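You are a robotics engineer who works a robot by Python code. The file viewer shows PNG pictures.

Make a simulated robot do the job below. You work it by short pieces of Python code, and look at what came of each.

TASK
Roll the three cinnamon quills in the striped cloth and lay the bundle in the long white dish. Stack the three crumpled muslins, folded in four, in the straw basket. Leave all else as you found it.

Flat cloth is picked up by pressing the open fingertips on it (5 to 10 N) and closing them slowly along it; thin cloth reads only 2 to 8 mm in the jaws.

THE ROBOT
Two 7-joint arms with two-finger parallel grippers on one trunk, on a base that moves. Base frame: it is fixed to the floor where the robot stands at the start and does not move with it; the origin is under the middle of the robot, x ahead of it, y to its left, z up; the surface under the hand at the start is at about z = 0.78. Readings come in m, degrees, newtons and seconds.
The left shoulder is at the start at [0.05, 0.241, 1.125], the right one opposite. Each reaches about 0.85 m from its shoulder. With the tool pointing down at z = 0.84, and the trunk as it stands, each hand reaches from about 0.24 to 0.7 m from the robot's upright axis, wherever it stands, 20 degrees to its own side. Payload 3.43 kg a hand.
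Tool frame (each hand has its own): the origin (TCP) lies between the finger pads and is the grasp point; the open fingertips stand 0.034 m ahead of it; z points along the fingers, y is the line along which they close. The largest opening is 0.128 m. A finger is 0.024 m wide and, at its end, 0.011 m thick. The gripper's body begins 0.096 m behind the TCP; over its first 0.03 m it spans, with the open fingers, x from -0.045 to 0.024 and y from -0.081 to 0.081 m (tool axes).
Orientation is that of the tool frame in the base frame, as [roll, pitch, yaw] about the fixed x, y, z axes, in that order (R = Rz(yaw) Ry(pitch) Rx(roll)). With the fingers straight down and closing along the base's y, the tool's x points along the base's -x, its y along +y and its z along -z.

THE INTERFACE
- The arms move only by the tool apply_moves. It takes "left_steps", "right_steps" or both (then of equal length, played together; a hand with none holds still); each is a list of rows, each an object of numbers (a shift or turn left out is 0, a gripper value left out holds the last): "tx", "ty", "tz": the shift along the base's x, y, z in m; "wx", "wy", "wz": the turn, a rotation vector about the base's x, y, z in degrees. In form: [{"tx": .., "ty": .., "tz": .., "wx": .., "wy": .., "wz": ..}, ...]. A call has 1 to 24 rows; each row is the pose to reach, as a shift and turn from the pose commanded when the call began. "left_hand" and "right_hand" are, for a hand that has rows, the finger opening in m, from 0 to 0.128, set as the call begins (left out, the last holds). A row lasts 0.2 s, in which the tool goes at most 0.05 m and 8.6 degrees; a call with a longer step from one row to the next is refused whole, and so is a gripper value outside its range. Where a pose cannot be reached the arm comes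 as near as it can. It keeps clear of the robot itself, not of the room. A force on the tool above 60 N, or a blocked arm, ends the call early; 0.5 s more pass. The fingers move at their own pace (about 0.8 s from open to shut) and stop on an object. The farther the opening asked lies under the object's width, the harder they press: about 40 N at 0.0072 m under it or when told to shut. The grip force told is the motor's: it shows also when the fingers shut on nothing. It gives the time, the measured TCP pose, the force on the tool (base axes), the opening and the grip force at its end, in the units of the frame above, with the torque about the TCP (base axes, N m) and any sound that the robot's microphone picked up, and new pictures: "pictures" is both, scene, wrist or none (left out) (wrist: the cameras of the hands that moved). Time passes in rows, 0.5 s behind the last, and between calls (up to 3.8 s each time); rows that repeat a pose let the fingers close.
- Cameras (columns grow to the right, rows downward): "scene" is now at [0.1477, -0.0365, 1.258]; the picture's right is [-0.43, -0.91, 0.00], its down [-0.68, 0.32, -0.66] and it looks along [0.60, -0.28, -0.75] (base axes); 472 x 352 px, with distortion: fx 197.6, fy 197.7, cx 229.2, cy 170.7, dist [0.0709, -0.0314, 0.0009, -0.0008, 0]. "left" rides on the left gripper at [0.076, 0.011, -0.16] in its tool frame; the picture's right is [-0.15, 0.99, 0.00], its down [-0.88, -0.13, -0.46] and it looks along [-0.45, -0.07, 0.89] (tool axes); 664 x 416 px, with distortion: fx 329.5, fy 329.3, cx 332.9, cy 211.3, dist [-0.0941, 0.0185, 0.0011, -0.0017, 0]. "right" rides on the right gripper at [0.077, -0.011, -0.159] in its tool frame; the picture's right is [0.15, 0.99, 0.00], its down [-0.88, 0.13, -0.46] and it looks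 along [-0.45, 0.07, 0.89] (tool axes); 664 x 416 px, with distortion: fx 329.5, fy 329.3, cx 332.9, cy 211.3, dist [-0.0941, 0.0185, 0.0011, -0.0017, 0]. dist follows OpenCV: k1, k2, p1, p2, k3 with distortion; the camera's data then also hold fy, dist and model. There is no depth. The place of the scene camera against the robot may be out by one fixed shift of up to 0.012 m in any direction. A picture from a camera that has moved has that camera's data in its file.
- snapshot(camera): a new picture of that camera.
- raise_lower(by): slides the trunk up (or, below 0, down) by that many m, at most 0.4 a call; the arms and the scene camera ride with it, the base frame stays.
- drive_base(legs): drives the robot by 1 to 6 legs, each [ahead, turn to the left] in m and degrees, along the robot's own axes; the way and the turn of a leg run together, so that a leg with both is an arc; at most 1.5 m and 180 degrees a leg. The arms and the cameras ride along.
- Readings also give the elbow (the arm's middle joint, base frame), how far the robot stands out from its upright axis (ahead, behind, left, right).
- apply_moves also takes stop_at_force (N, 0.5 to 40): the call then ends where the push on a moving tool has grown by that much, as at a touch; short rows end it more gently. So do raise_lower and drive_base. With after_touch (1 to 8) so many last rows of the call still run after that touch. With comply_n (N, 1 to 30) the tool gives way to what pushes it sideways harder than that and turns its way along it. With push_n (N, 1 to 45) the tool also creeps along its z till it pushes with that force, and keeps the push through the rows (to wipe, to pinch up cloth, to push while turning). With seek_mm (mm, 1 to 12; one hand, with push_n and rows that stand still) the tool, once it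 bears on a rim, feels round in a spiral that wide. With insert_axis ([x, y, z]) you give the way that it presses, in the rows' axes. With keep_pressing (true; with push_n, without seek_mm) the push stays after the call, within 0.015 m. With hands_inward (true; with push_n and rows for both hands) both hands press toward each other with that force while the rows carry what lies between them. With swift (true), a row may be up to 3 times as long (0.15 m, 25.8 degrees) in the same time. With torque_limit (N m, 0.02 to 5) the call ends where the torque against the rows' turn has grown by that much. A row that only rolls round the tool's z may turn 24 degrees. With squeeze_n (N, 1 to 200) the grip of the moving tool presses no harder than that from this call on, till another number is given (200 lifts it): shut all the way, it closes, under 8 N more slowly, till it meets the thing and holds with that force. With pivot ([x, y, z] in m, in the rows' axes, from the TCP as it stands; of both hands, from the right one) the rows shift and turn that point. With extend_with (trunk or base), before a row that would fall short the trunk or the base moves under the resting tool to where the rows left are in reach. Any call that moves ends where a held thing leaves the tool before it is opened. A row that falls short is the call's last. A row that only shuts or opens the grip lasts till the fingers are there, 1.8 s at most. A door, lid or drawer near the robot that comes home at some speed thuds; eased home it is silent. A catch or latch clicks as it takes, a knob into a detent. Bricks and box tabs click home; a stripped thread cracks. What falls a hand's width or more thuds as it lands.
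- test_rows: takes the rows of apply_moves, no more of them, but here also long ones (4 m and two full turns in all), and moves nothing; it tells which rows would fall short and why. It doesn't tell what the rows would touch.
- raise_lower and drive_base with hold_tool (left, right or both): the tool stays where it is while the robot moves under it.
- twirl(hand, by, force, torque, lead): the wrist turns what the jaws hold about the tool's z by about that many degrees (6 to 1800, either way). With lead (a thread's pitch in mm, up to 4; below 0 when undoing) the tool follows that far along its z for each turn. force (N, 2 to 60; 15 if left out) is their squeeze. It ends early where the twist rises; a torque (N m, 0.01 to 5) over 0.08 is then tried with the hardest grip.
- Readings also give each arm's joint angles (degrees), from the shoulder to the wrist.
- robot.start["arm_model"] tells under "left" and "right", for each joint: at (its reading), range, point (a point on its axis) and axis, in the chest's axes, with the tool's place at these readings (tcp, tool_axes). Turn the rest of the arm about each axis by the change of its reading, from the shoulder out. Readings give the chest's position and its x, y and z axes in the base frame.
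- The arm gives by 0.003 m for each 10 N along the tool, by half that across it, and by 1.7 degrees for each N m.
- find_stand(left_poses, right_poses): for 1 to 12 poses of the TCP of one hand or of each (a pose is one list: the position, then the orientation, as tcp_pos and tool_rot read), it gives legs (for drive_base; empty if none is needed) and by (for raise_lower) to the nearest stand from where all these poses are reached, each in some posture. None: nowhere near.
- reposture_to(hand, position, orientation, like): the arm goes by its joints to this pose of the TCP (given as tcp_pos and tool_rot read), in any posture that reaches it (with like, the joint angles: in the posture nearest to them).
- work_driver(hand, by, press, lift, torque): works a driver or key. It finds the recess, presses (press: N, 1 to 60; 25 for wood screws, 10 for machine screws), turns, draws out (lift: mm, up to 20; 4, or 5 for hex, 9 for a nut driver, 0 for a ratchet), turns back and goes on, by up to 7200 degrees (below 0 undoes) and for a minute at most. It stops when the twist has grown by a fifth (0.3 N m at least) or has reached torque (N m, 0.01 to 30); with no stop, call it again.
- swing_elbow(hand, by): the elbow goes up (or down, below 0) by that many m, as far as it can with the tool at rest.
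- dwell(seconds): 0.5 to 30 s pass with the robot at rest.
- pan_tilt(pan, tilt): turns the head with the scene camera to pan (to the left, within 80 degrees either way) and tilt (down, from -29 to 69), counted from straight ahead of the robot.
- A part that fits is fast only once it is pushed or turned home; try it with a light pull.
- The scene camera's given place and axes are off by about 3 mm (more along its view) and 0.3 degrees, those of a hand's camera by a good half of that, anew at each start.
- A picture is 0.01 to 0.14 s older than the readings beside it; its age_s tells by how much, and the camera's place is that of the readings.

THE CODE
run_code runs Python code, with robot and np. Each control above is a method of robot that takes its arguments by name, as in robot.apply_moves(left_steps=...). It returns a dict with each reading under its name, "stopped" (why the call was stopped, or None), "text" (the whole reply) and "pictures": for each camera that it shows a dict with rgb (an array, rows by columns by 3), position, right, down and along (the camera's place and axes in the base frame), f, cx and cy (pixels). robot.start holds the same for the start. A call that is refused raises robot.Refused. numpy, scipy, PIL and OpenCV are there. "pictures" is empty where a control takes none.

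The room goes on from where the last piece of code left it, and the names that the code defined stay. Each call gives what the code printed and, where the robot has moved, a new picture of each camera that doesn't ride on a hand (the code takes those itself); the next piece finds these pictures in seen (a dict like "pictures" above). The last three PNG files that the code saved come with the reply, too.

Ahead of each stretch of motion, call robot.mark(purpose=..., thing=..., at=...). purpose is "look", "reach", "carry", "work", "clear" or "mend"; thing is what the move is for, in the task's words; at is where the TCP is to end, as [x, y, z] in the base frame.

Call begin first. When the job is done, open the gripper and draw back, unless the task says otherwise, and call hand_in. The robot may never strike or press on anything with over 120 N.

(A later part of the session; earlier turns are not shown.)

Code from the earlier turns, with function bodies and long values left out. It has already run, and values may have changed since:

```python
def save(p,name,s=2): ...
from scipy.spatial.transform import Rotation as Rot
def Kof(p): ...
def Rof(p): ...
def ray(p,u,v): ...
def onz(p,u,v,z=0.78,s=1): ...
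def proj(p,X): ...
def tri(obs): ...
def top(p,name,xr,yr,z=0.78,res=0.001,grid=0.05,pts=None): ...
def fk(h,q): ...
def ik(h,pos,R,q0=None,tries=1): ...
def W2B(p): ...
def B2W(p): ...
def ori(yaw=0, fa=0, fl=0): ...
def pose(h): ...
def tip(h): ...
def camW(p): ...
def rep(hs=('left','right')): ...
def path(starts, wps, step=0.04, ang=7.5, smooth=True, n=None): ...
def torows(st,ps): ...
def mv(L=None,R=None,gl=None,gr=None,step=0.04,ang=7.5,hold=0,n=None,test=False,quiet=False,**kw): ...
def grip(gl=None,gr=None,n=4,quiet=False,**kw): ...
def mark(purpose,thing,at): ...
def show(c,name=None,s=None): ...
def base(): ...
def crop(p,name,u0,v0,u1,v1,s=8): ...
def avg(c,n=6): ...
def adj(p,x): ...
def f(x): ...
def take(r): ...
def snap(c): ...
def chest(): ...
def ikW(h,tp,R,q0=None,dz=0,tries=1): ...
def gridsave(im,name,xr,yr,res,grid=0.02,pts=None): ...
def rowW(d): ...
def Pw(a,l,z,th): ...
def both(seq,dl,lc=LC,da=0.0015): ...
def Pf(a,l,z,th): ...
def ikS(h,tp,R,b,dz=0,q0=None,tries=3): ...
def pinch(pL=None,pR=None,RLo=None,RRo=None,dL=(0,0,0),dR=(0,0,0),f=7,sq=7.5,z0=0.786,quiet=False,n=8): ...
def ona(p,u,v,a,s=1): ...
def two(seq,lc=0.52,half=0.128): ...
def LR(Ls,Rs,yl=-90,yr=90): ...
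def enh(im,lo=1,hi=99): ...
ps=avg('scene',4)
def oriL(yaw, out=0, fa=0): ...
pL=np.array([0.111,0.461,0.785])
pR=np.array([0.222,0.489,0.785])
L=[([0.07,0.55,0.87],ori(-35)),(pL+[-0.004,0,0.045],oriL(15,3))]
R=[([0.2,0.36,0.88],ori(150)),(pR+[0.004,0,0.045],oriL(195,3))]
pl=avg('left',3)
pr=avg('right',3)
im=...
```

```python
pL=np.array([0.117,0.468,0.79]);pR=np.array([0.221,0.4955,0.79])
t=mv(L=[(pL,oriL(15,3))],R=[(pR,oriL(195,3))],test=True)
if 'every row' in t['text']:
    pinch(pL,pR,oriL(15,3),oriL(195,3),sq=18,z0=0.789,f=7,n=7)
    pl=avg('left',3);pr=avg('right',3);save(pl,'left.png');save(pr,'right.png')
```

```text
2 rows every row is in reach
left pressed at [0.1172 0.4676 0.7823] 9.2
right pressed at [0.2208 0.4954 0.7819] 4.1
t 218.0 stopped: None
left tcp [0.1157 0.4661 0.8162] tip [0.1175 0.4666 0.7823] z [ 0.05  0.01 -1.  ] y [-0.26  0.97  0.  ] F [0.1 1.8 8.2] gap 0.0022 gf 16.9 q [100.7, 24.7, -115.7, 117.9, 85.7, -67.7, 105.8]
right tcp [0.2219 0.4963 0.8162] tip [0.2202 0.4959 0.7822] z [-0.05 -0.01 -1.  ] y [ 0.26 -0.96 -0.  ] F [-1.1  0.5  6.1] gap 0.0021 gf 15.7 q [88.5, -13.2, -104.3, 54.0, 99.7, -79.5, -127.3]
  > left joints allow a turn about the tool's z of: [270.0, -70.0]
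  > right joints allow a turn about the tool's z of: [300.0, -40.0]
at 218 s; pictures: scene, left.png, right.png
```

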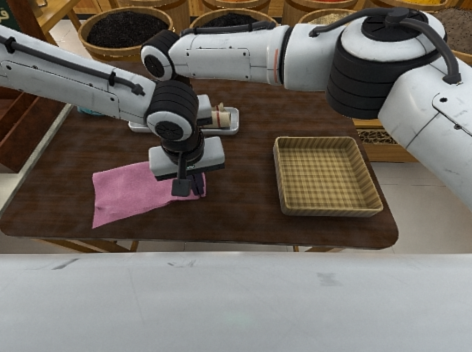

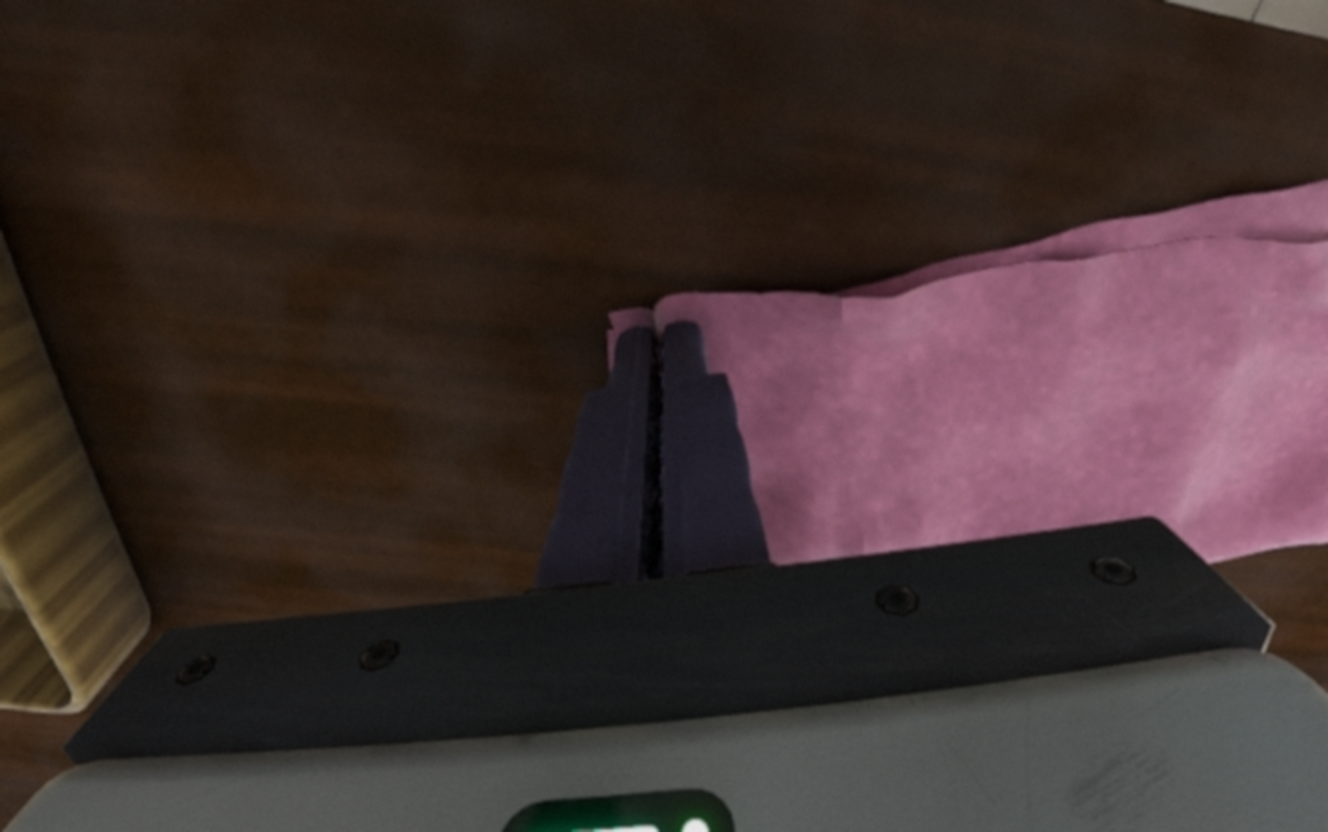

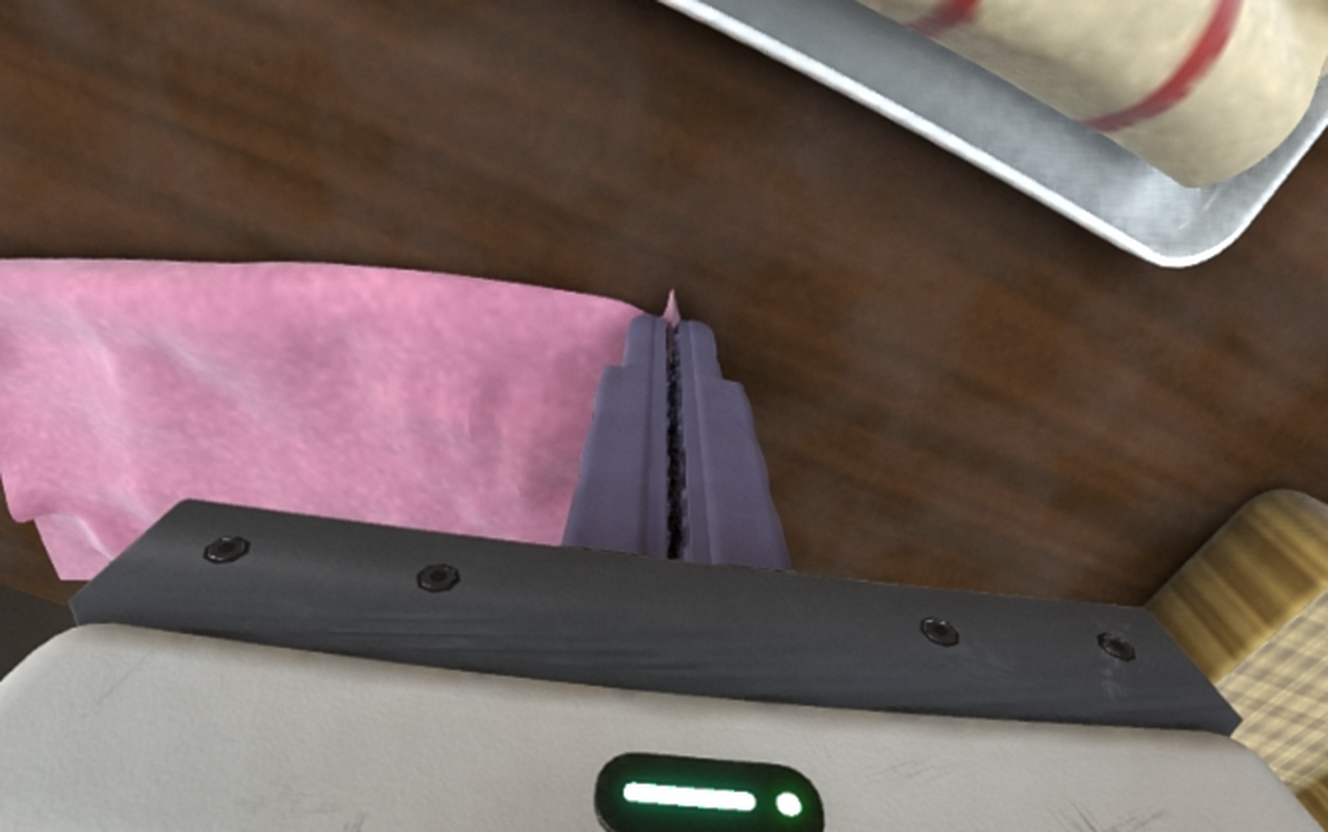

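```python
def pair(seq):
    # (a,l,z,psi,half,out,fa)
    L=[];R=[]
    for a,l,z,psi,h,out,fa in seq:
        d=np.array([np.cos(np.radians(psi)),np.sin(np.radians(psi)),0])*h;c=np.array([a,l,z])
        L.append((c+d,oriL(psi-180,out,fa)));R.append((c-d,oriL(psi,out,fa)))
    return L,R
mark('carry','pink muslin',[0.12,0.16,0.79])
L,R=pair([(0.168,0.483,0.83,195.7,0.0535,4,0),(0.16,0.49,0.92,188,0.0535,6,0)])
mv(L=L,R=R,step=0.03)
pl=show('left');pr=show('right');ps=snap('scene');crop(ps,'a.png',60,100,300,260,5)
```

```text
t 219.7 stopped: None
left tcp [0.1034 0.4836 0.9503] tip [0.1069 0.4844 0.9165] z [ 0.1   0.02 -0.99] y [-0.14  0.99  0.01] F [ 3.1  2.2 -0.6] gap 0.0022 gf 16.8 q [116.1, 32.1, -103.8, 124.8, 102.6, -79.2, 95.5]
right tcp [0.2164 0.4977 0.9516] tip [0.2127 0.4973 0.9178] z [-0.11 -0.01 -0.99] y [ 0.14 -0.99 -0.  ] F [-1.4 -1.3  0.1] gap 0.0021 gf 16.8 q [101.2, -13.5, -95.7, 51.2, 109.1, -93.7, -121.6]
  > left joints allow a turn about the tool's z of: [270.0, -110.0]
  > right joints allow a turn about the tool's z of: [230.0, -50.0]
at 220 s; pictures: scene, left.png, right.png, a.png
```

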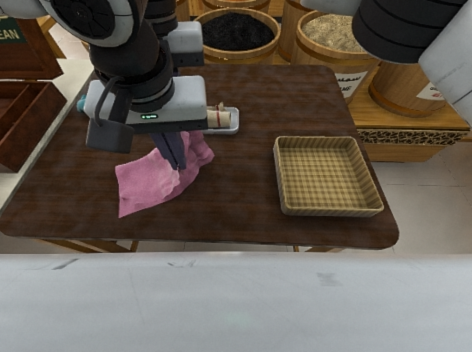

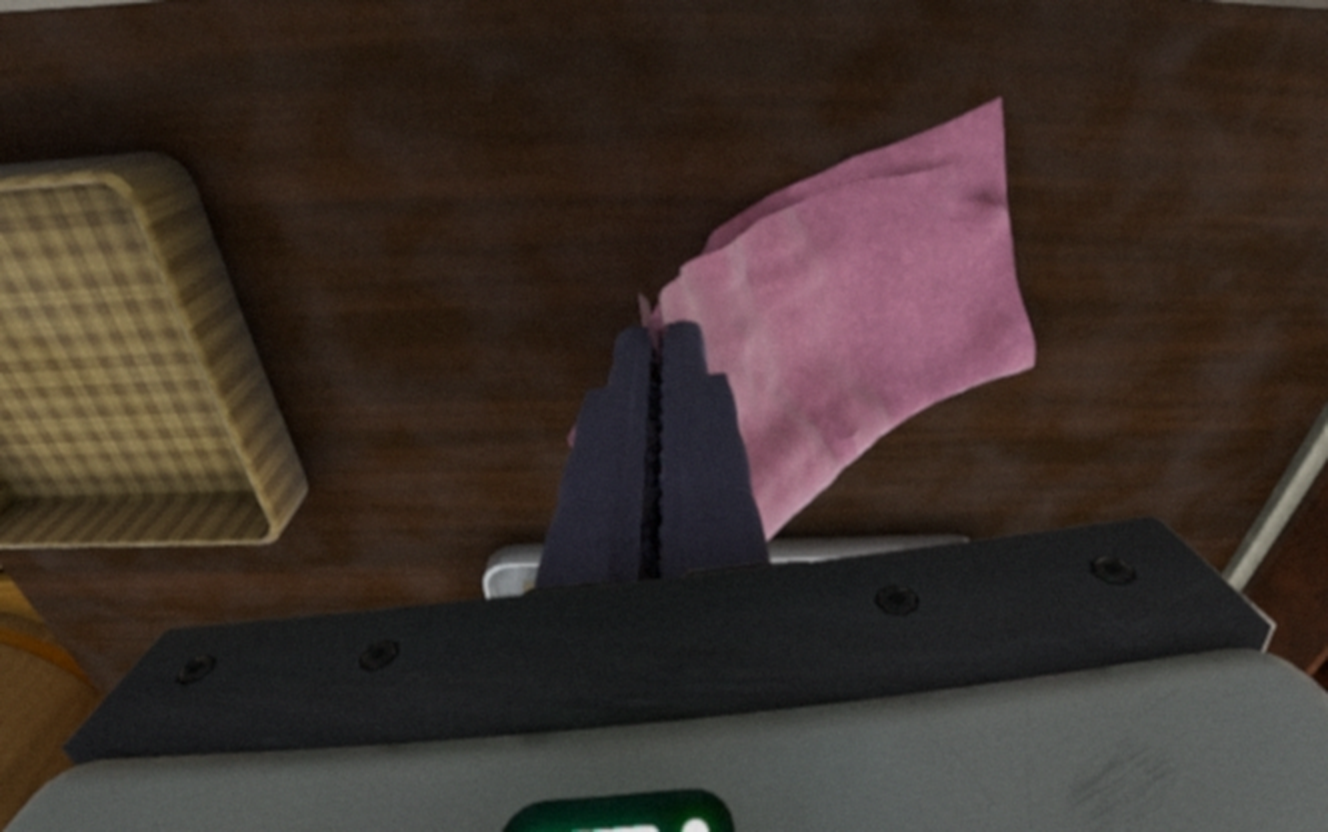

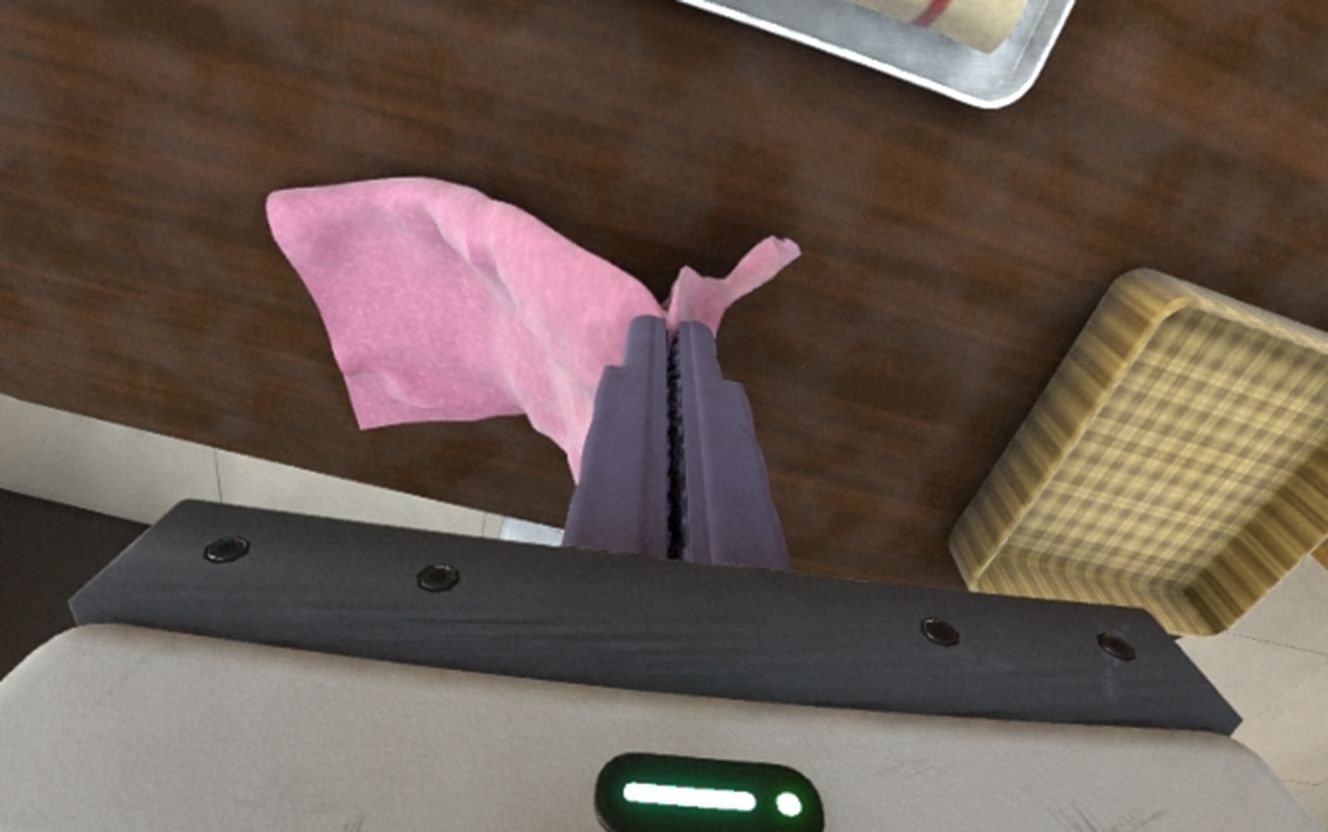

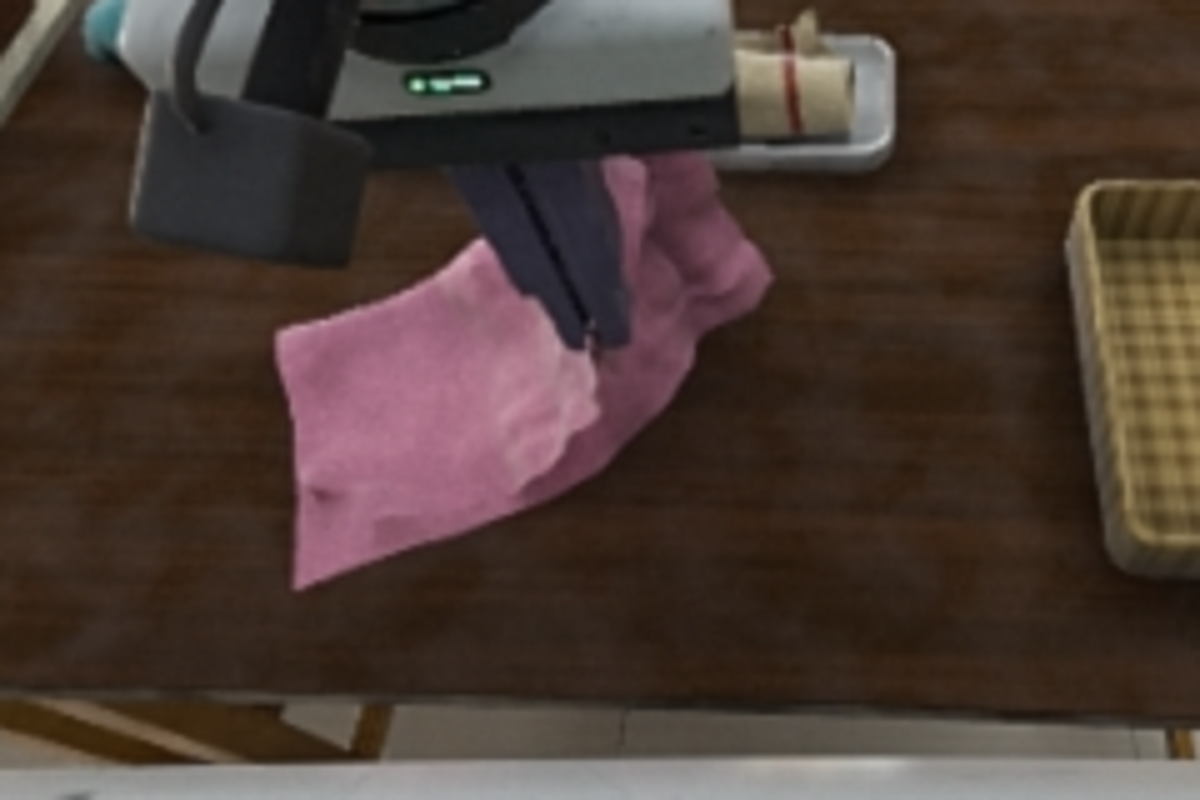

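```python
print("A'",tri([(ps,60+773/5-.5,100+275/5-.5,1),(pr,800,253,2)]))
print("D",tri([(ps,60+296/5-.5,100+590/5-.5,1),(pr,360,430,2),(pl,1001,97,2)]))
print("C",tri([(ps,60+277/5-.5,100+333/5-.5,1),(pr,268,197,2),(pl,1035,367,2)]))
pr=avg('right',3);crop(pr,'a.png',250,90,420,230,7)
ps=avg('scene',3);crop(ps,'b.png',150,120,230,210,12)
```

```text
A' (array([0.22412457, 0.43452843, 0.7927512 ]), [np.float64(0.001013030010978426), np.float64(0.0010130300109784177)])
D (array([0.04338385, 0.64360643, 0.77986896]), [np.float64(0.0018579545739808403), np.float64(0.0008703714256574312), np.float64(0.0016503021194280965)])
C (array([0.17856613, 0.69125658, 0.79113009]), [np.float64(0.0017878488628782737), np.float64(0.002543563622790802), np.float64(0.0009635244976732915)])
at 220 s; pictures: a.png, b.png
```

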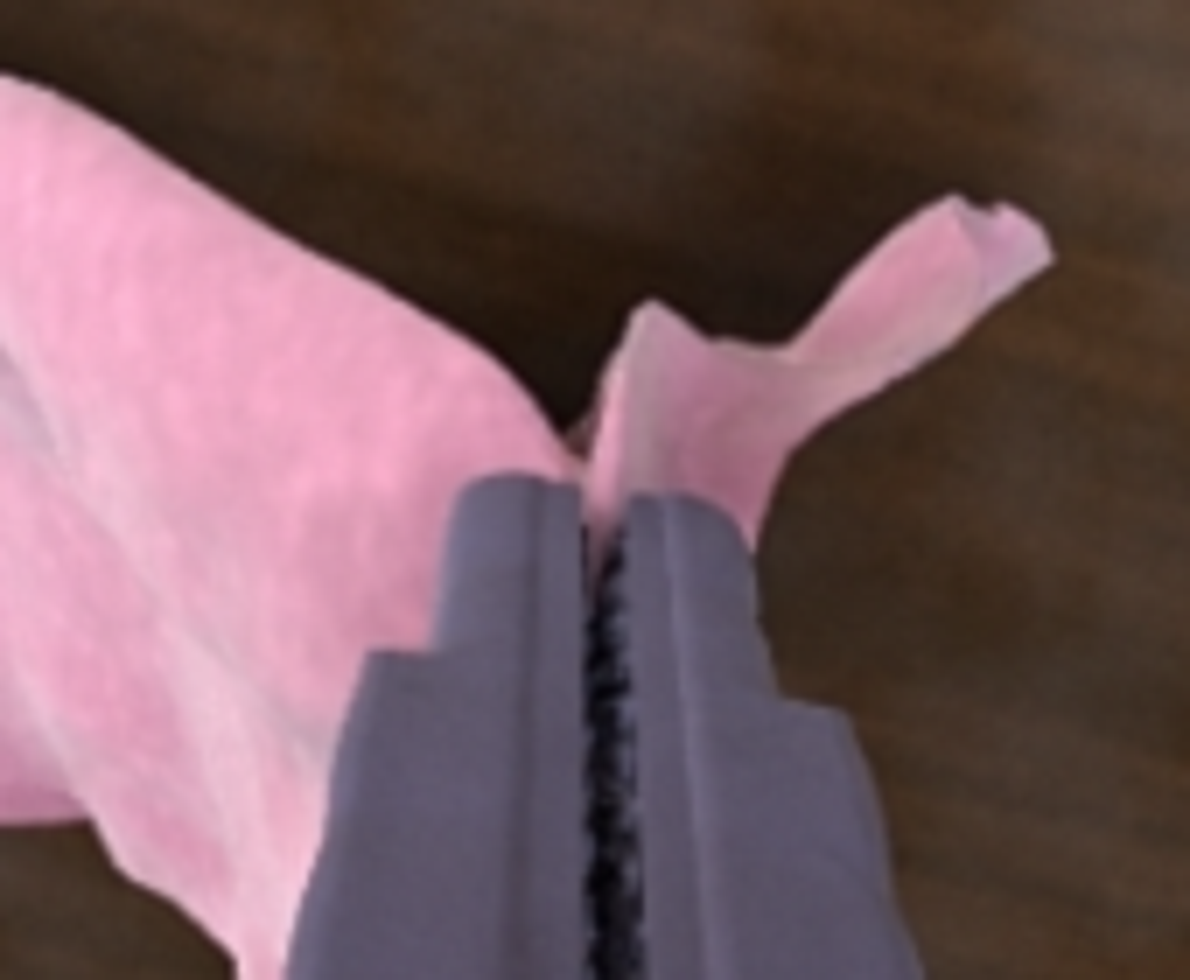

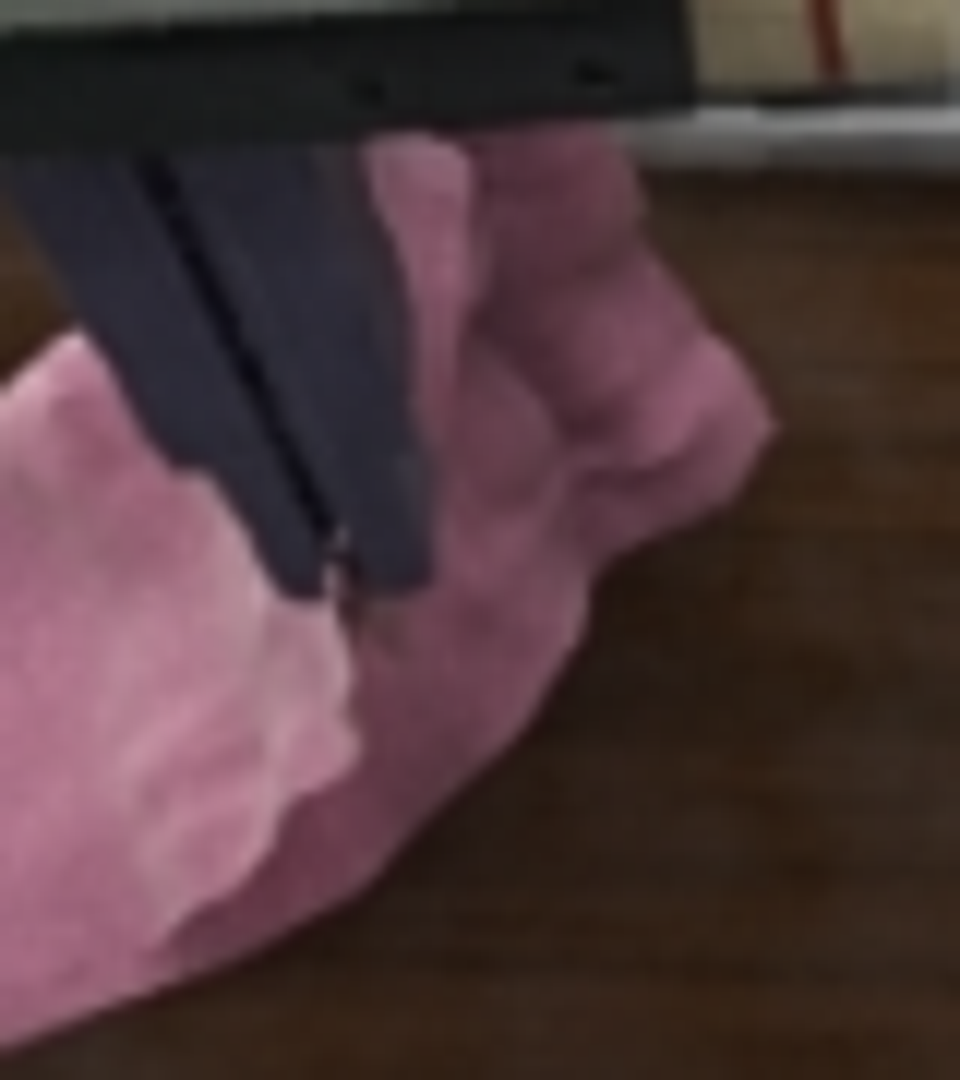

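```python
mark('mend','pink muslin',[0.2,0.44,0.80])
L,R=pair([(0.185,0.487,0.875,193,0.0535,5,0),(0.208,0.472,0.83,197,0.0535,4,0),(0.208,0.447,0.803,198,0.0535,3,0),(0.203,0.428,0.797,198,0.0535,3,0)])
L=[(p+[0,0,dz],Rr) for (p,Rr),dz in zip(L,(0.005,0.015,0.018,0.012))]
mv(L=L,R=R,step=0.018)
pl=avg('left',3);pr=avg('right',3);save(pl,'left.png');save(pr,'right.png');ps=avg('scene',3);crop(ps,'a.png',60,100,300,260,5)
```

```text
t 222.7 stopped: None
left tcp [0.1507 0.4103 0.8428] tip [0.1525 0.4108 0.8088] z [ 0.05  0.01 -1.  ] y [-0.31  0.95 -0.  ] F [ 1.4  1.5 -0.1] gap 0.0022 gf 16.4 q [101.6, 15.0, -110.7, 105.4, 93.5, -70.8, 104.2]
right tcp [0.2566 0.4441 0.8299] tip [0.255  0.4436 0.7959] z [-0.05 -0.01 -1.  ] y [ 0.31 -0.95 -0.  ] F [-1.   0.6  0.9] gap 0.0021 gf 16.0 q [90.3, -5.3, -103.3, 57.4, 99.6, -80.8, -134.5]
  > left joints allow a turn about the tool's z of: [150.0, -70.0]
  > right joints allow a turn about the tool's z of: [310.0, -30.0]
at 223 s; pictures: scene, left.png, right.png, a.png
```

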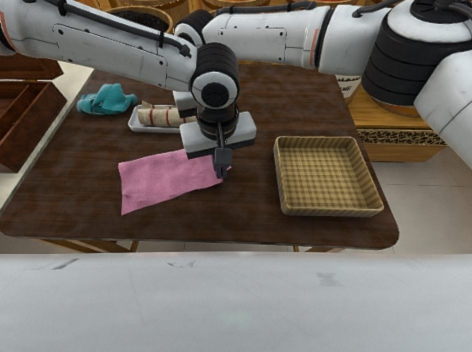

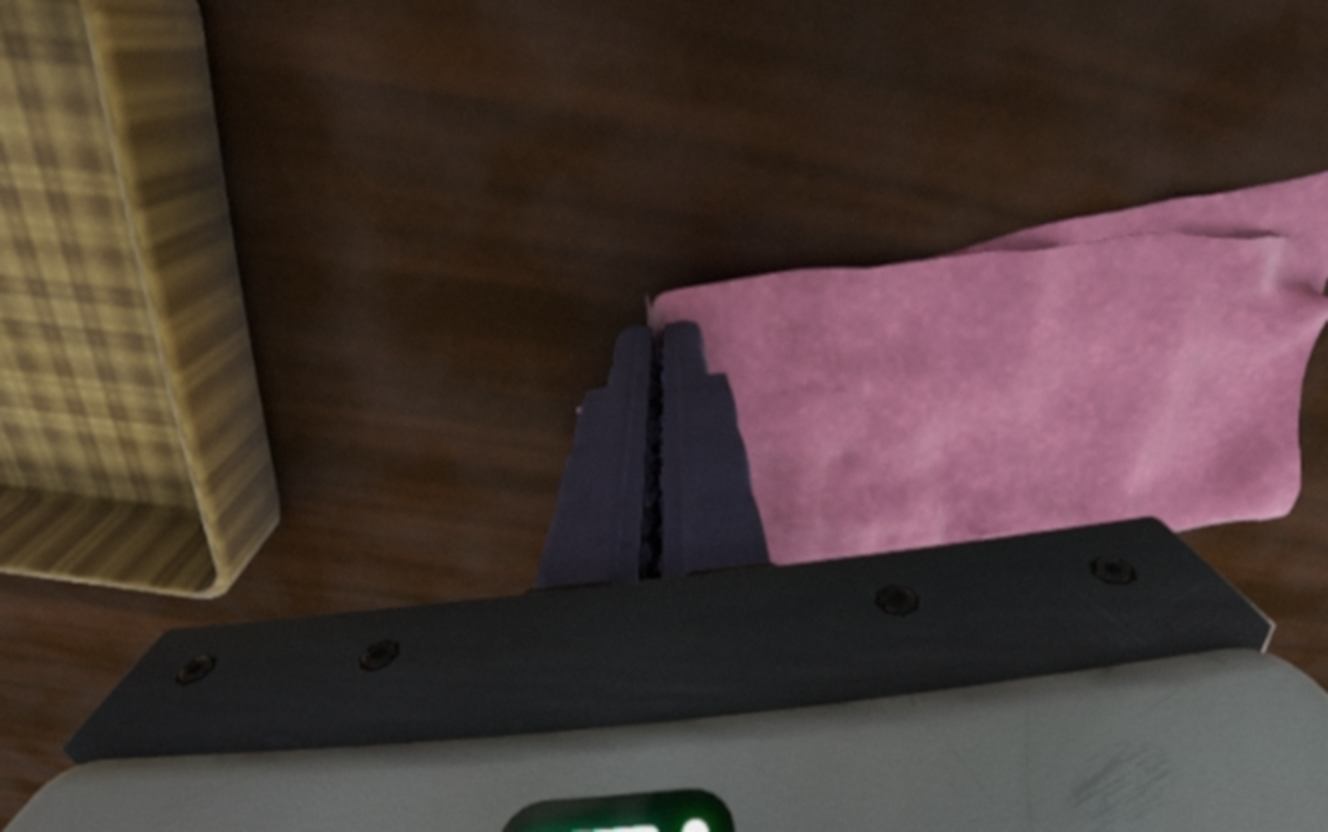

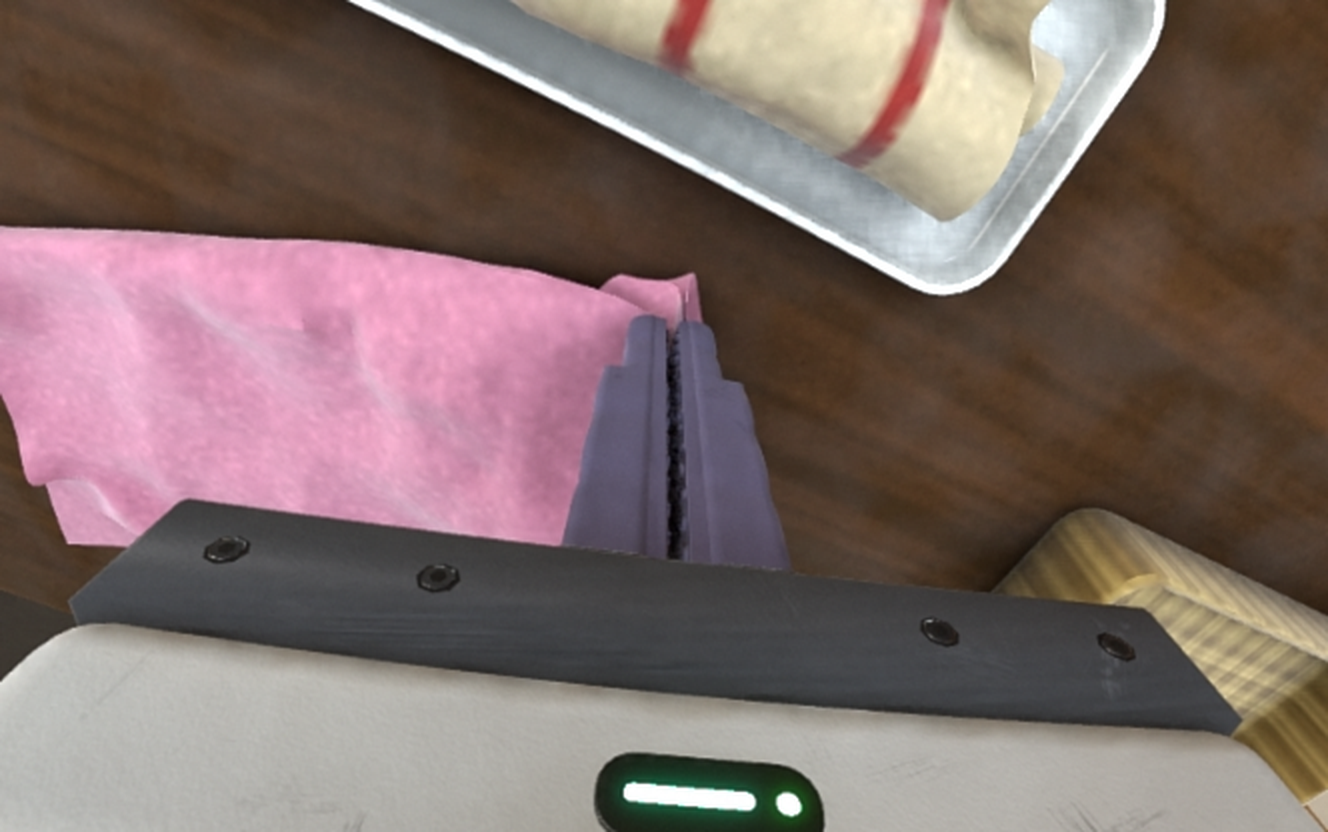

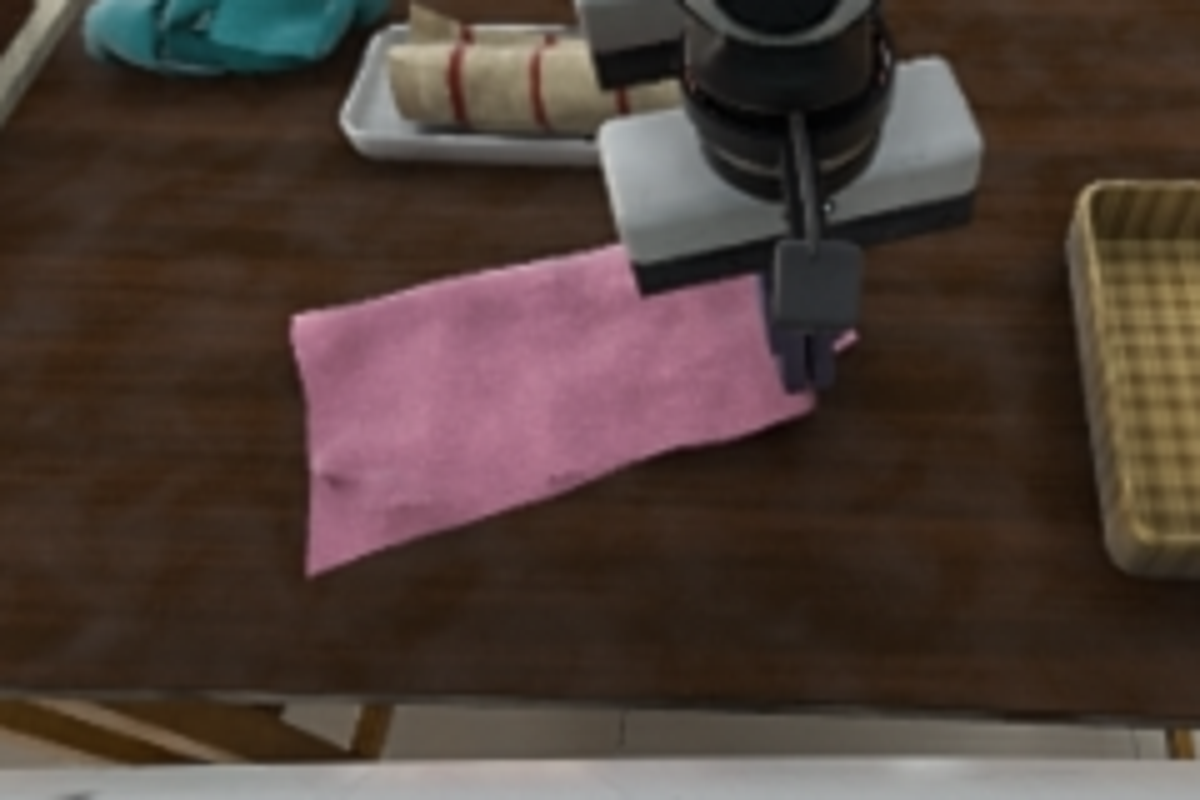

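```python
L=[([0.168,0.416,0.812],oriL(20,3)),([0.182,0.418,0.812],oriL(22,3))]
R=[([0.270,0.449,0.795],oriL(200,3)),([0.283,0.455,0.790],oriL(202,3))]
mv(L=L,R=R,step=0.01)
pl=avg('left',3);pr=avg('right',3);save(pl,'left.png');save(pr,'right.png');ps=avg('scene',3);crop(ps,'a.png',100,110,260,230,7)
```

```text
t 224.1 stopped: None
left tcp [0.1806 0.4177 0.8458] tip [0.1823 0.4182 0.8118] z [ 0.05  0.02 -1.  ] y [-0.38  0.93 -0.  ] F [ 2.5  2.9 -1.3] gap 0.0022 gf 16.7 q [101.0, 15.5, -110.2, 99.8, 94.8, -71.9, 102.3]
right tcp [0.284  0.456  0.8246] tip [0.2823 0.4551 0.7907] z [-0.05 -0.03 -1.  ] y [ 0.37 -0.93  0.01] F [-2.2 -0.8  1.2] gap 0.0021 gf 16.1 q [87.7, -12.9, -102.6, 40.3, 99.3, -83.4, -147.4]
  > left joints allow a turn about the tool's z of: [150.0, -70.0]
  > right joints allow a turn about the tool's z of: [320.0, -20.0]
at 224 s; pictures: scene, left.png, right.png, a.png
```

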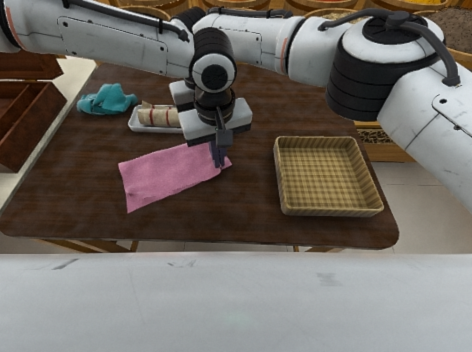

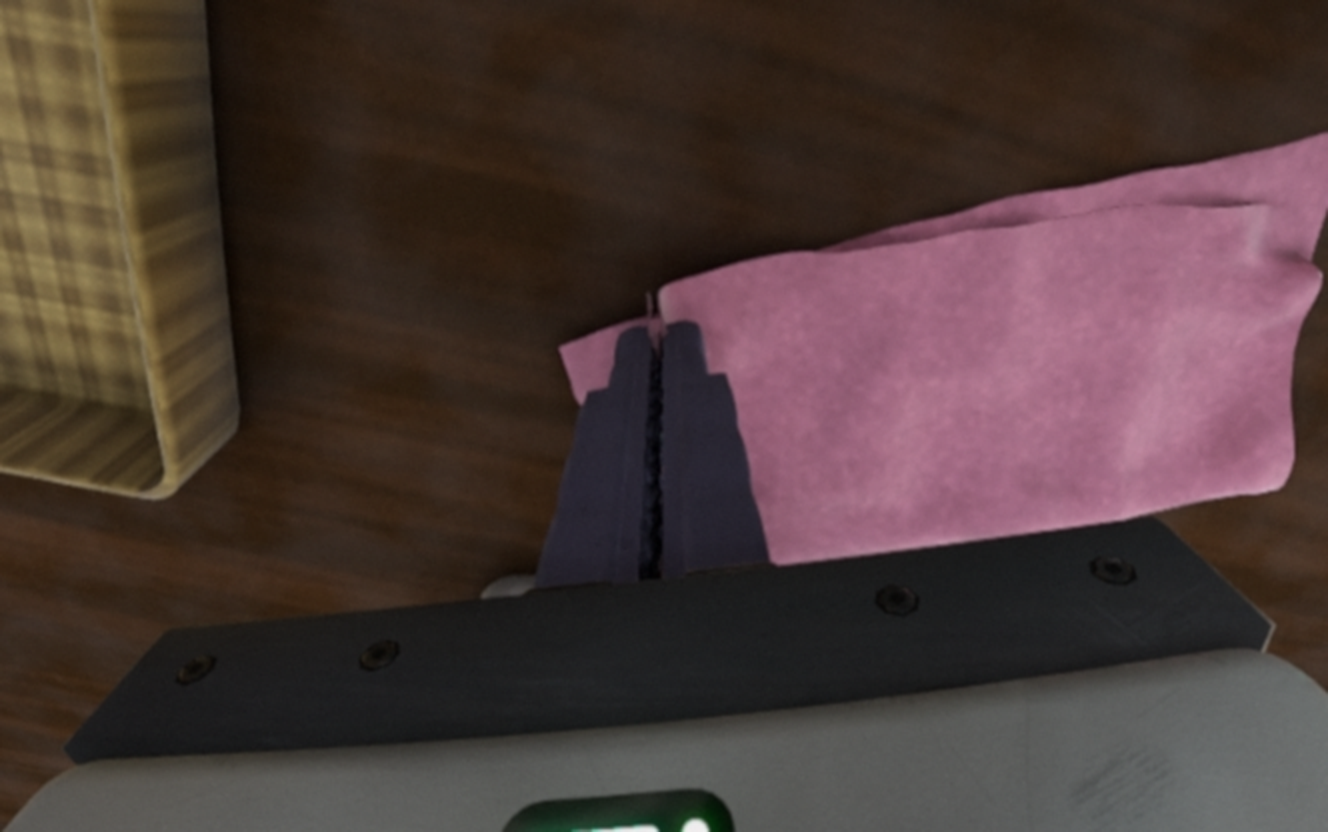

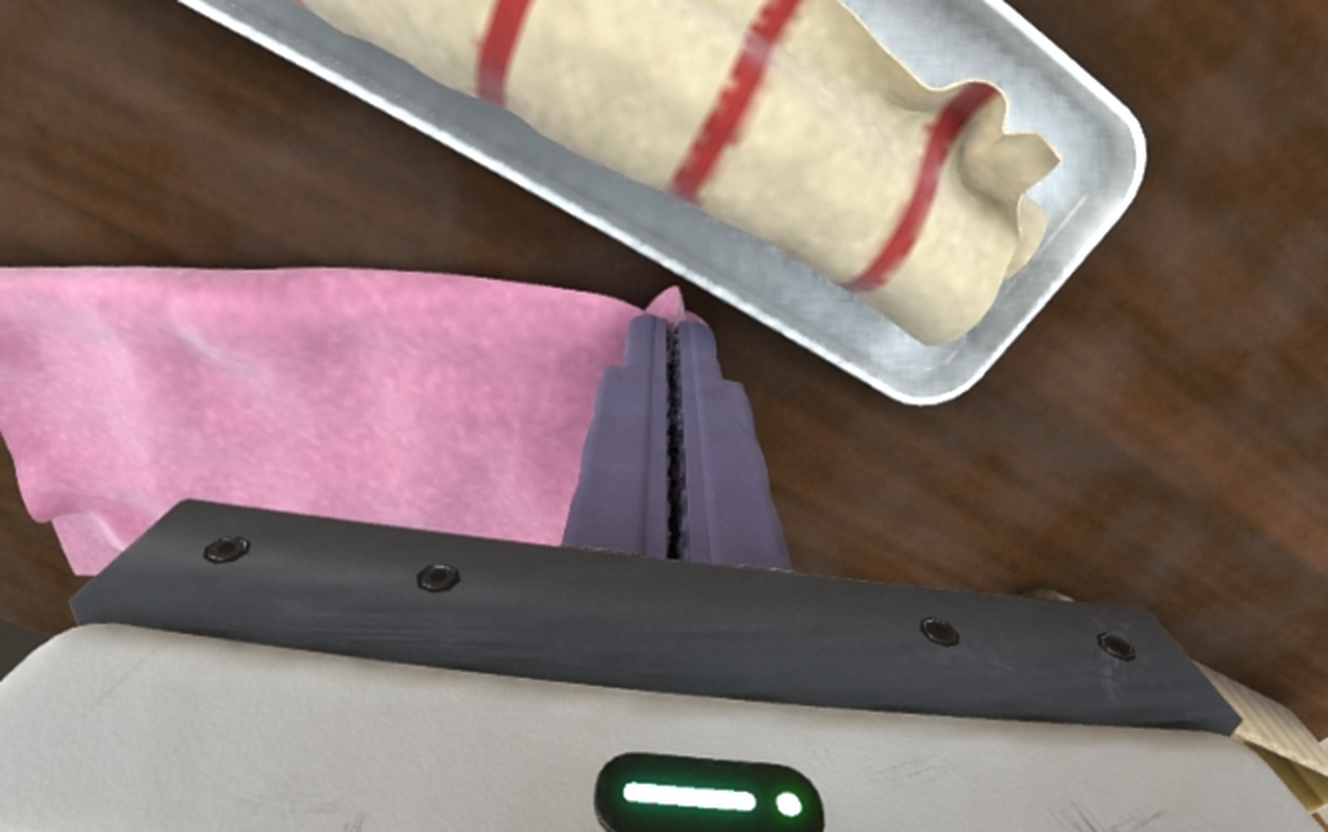

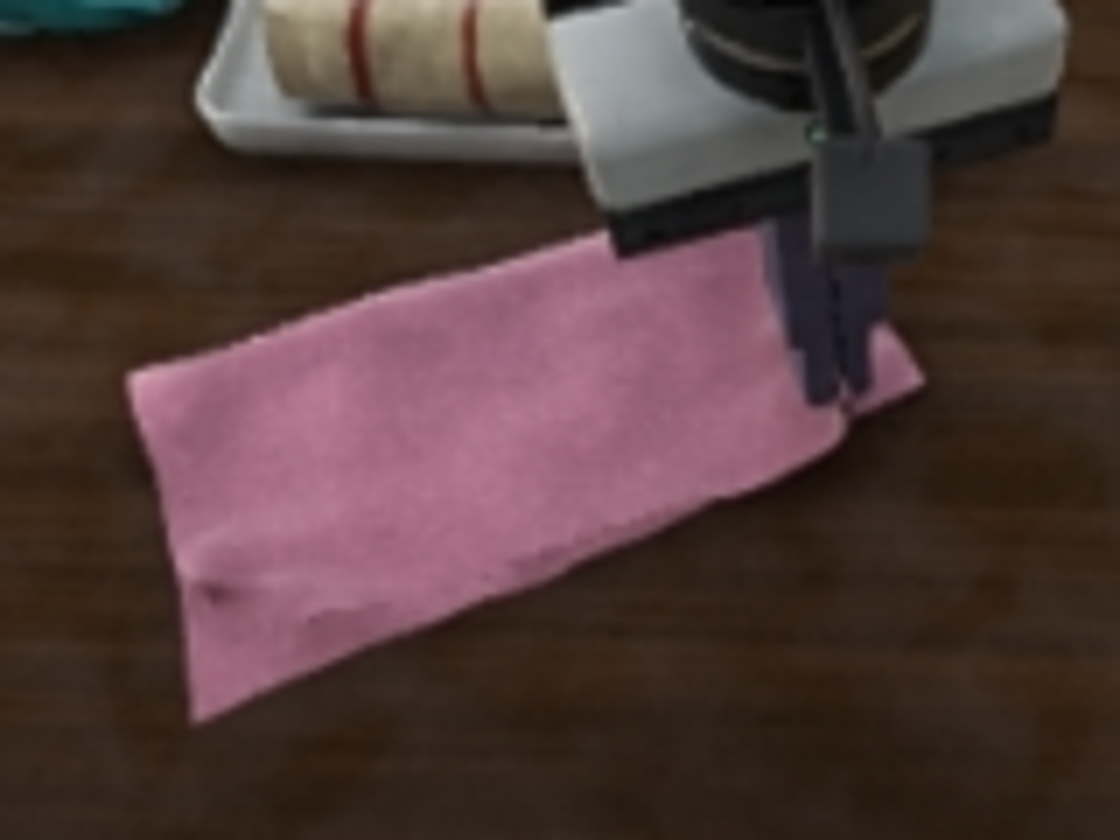

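```python
Ap=onz(pl,559,347,0.783,2);print(Ap,onz(pl,580,403,0.783,2),onz(pl,640,318,0.783,2),onz(pl,830,247,0.783,2),onz(ps,100+924/7-.5,110+380/7-.5,0.783))
top(pl,'a.png',(0.12,0.28),(0.34,0.52),z=0.783,res=0.00025,grid=0.01)
```

```text
[0.19850515 0.38331183 0.783     ] [0.21933183 0.39467596 0.783     ] [0.18090786 0.40924573 0.783     ] [0.14081899 0.46567767 0.783     ] [0.20134206 0.38431792 0.783     ]
at 224 s; pictures: a.png
```

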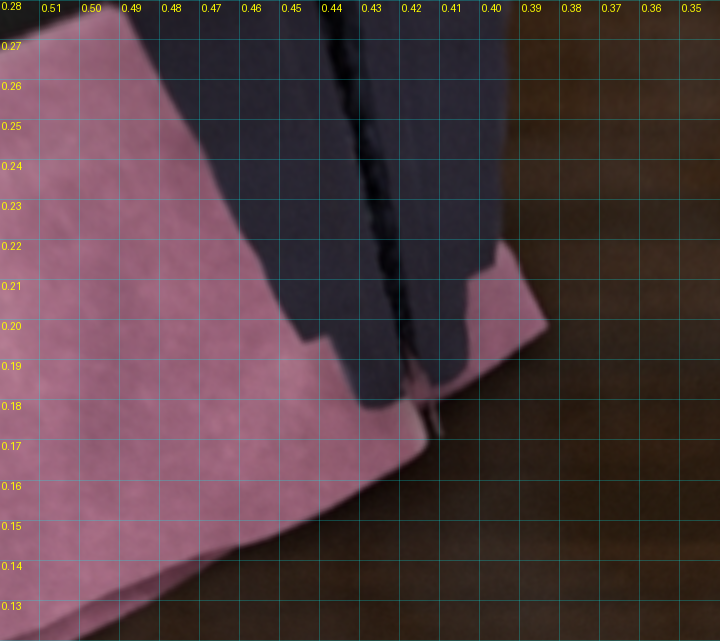

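```python
RLp=oriL(29,3)
mv(L=[([0.187,0.4235,0.790],RLp)],step=0.012,quiet=True)
grip(gl=0.014,n=1,quiet=True)
mv(L=[([0.187,0.4235,0.812],RLp)],step=0.02,quiet=True)
mv(L=[([0.192,0.414,0.815],RLp)],gl=0.04,hold=1)
pl=avg('left',3);save(pl,'left.png');ps=avg('scene',3);crop(ps,'b.png',180,130,260,190,12)
top(pl,'a.png',(0.12,0.28),(0.34,0.52),z=0.785,res=0.00025,grid=0.01)
```

```text
t 227.0 stopped: None
left tcp [0.1852 0.4222 0.8462] tip [0.1868 0.4233 0.8123] z [ 0.05  0.03 -1.  ] y [-0.48  0.88  0.01] F [ 0.7  1.2 -1. ] gap 0.0402 gf 0.0 q [101.3, 15.3, -110.8, 98.7, 95.4, -72.3, 107.8]
  > left hand out of reach, approached as far as the arm can: row 1 (row 1: the arm would meet the other arm; short by 0.011 m and 1.0 degrees)
  > left joints allow a turn about the tool's z of: [150.0, -80.0]
at 227 s; pictures: scene, left.png, b.png, a.png
```

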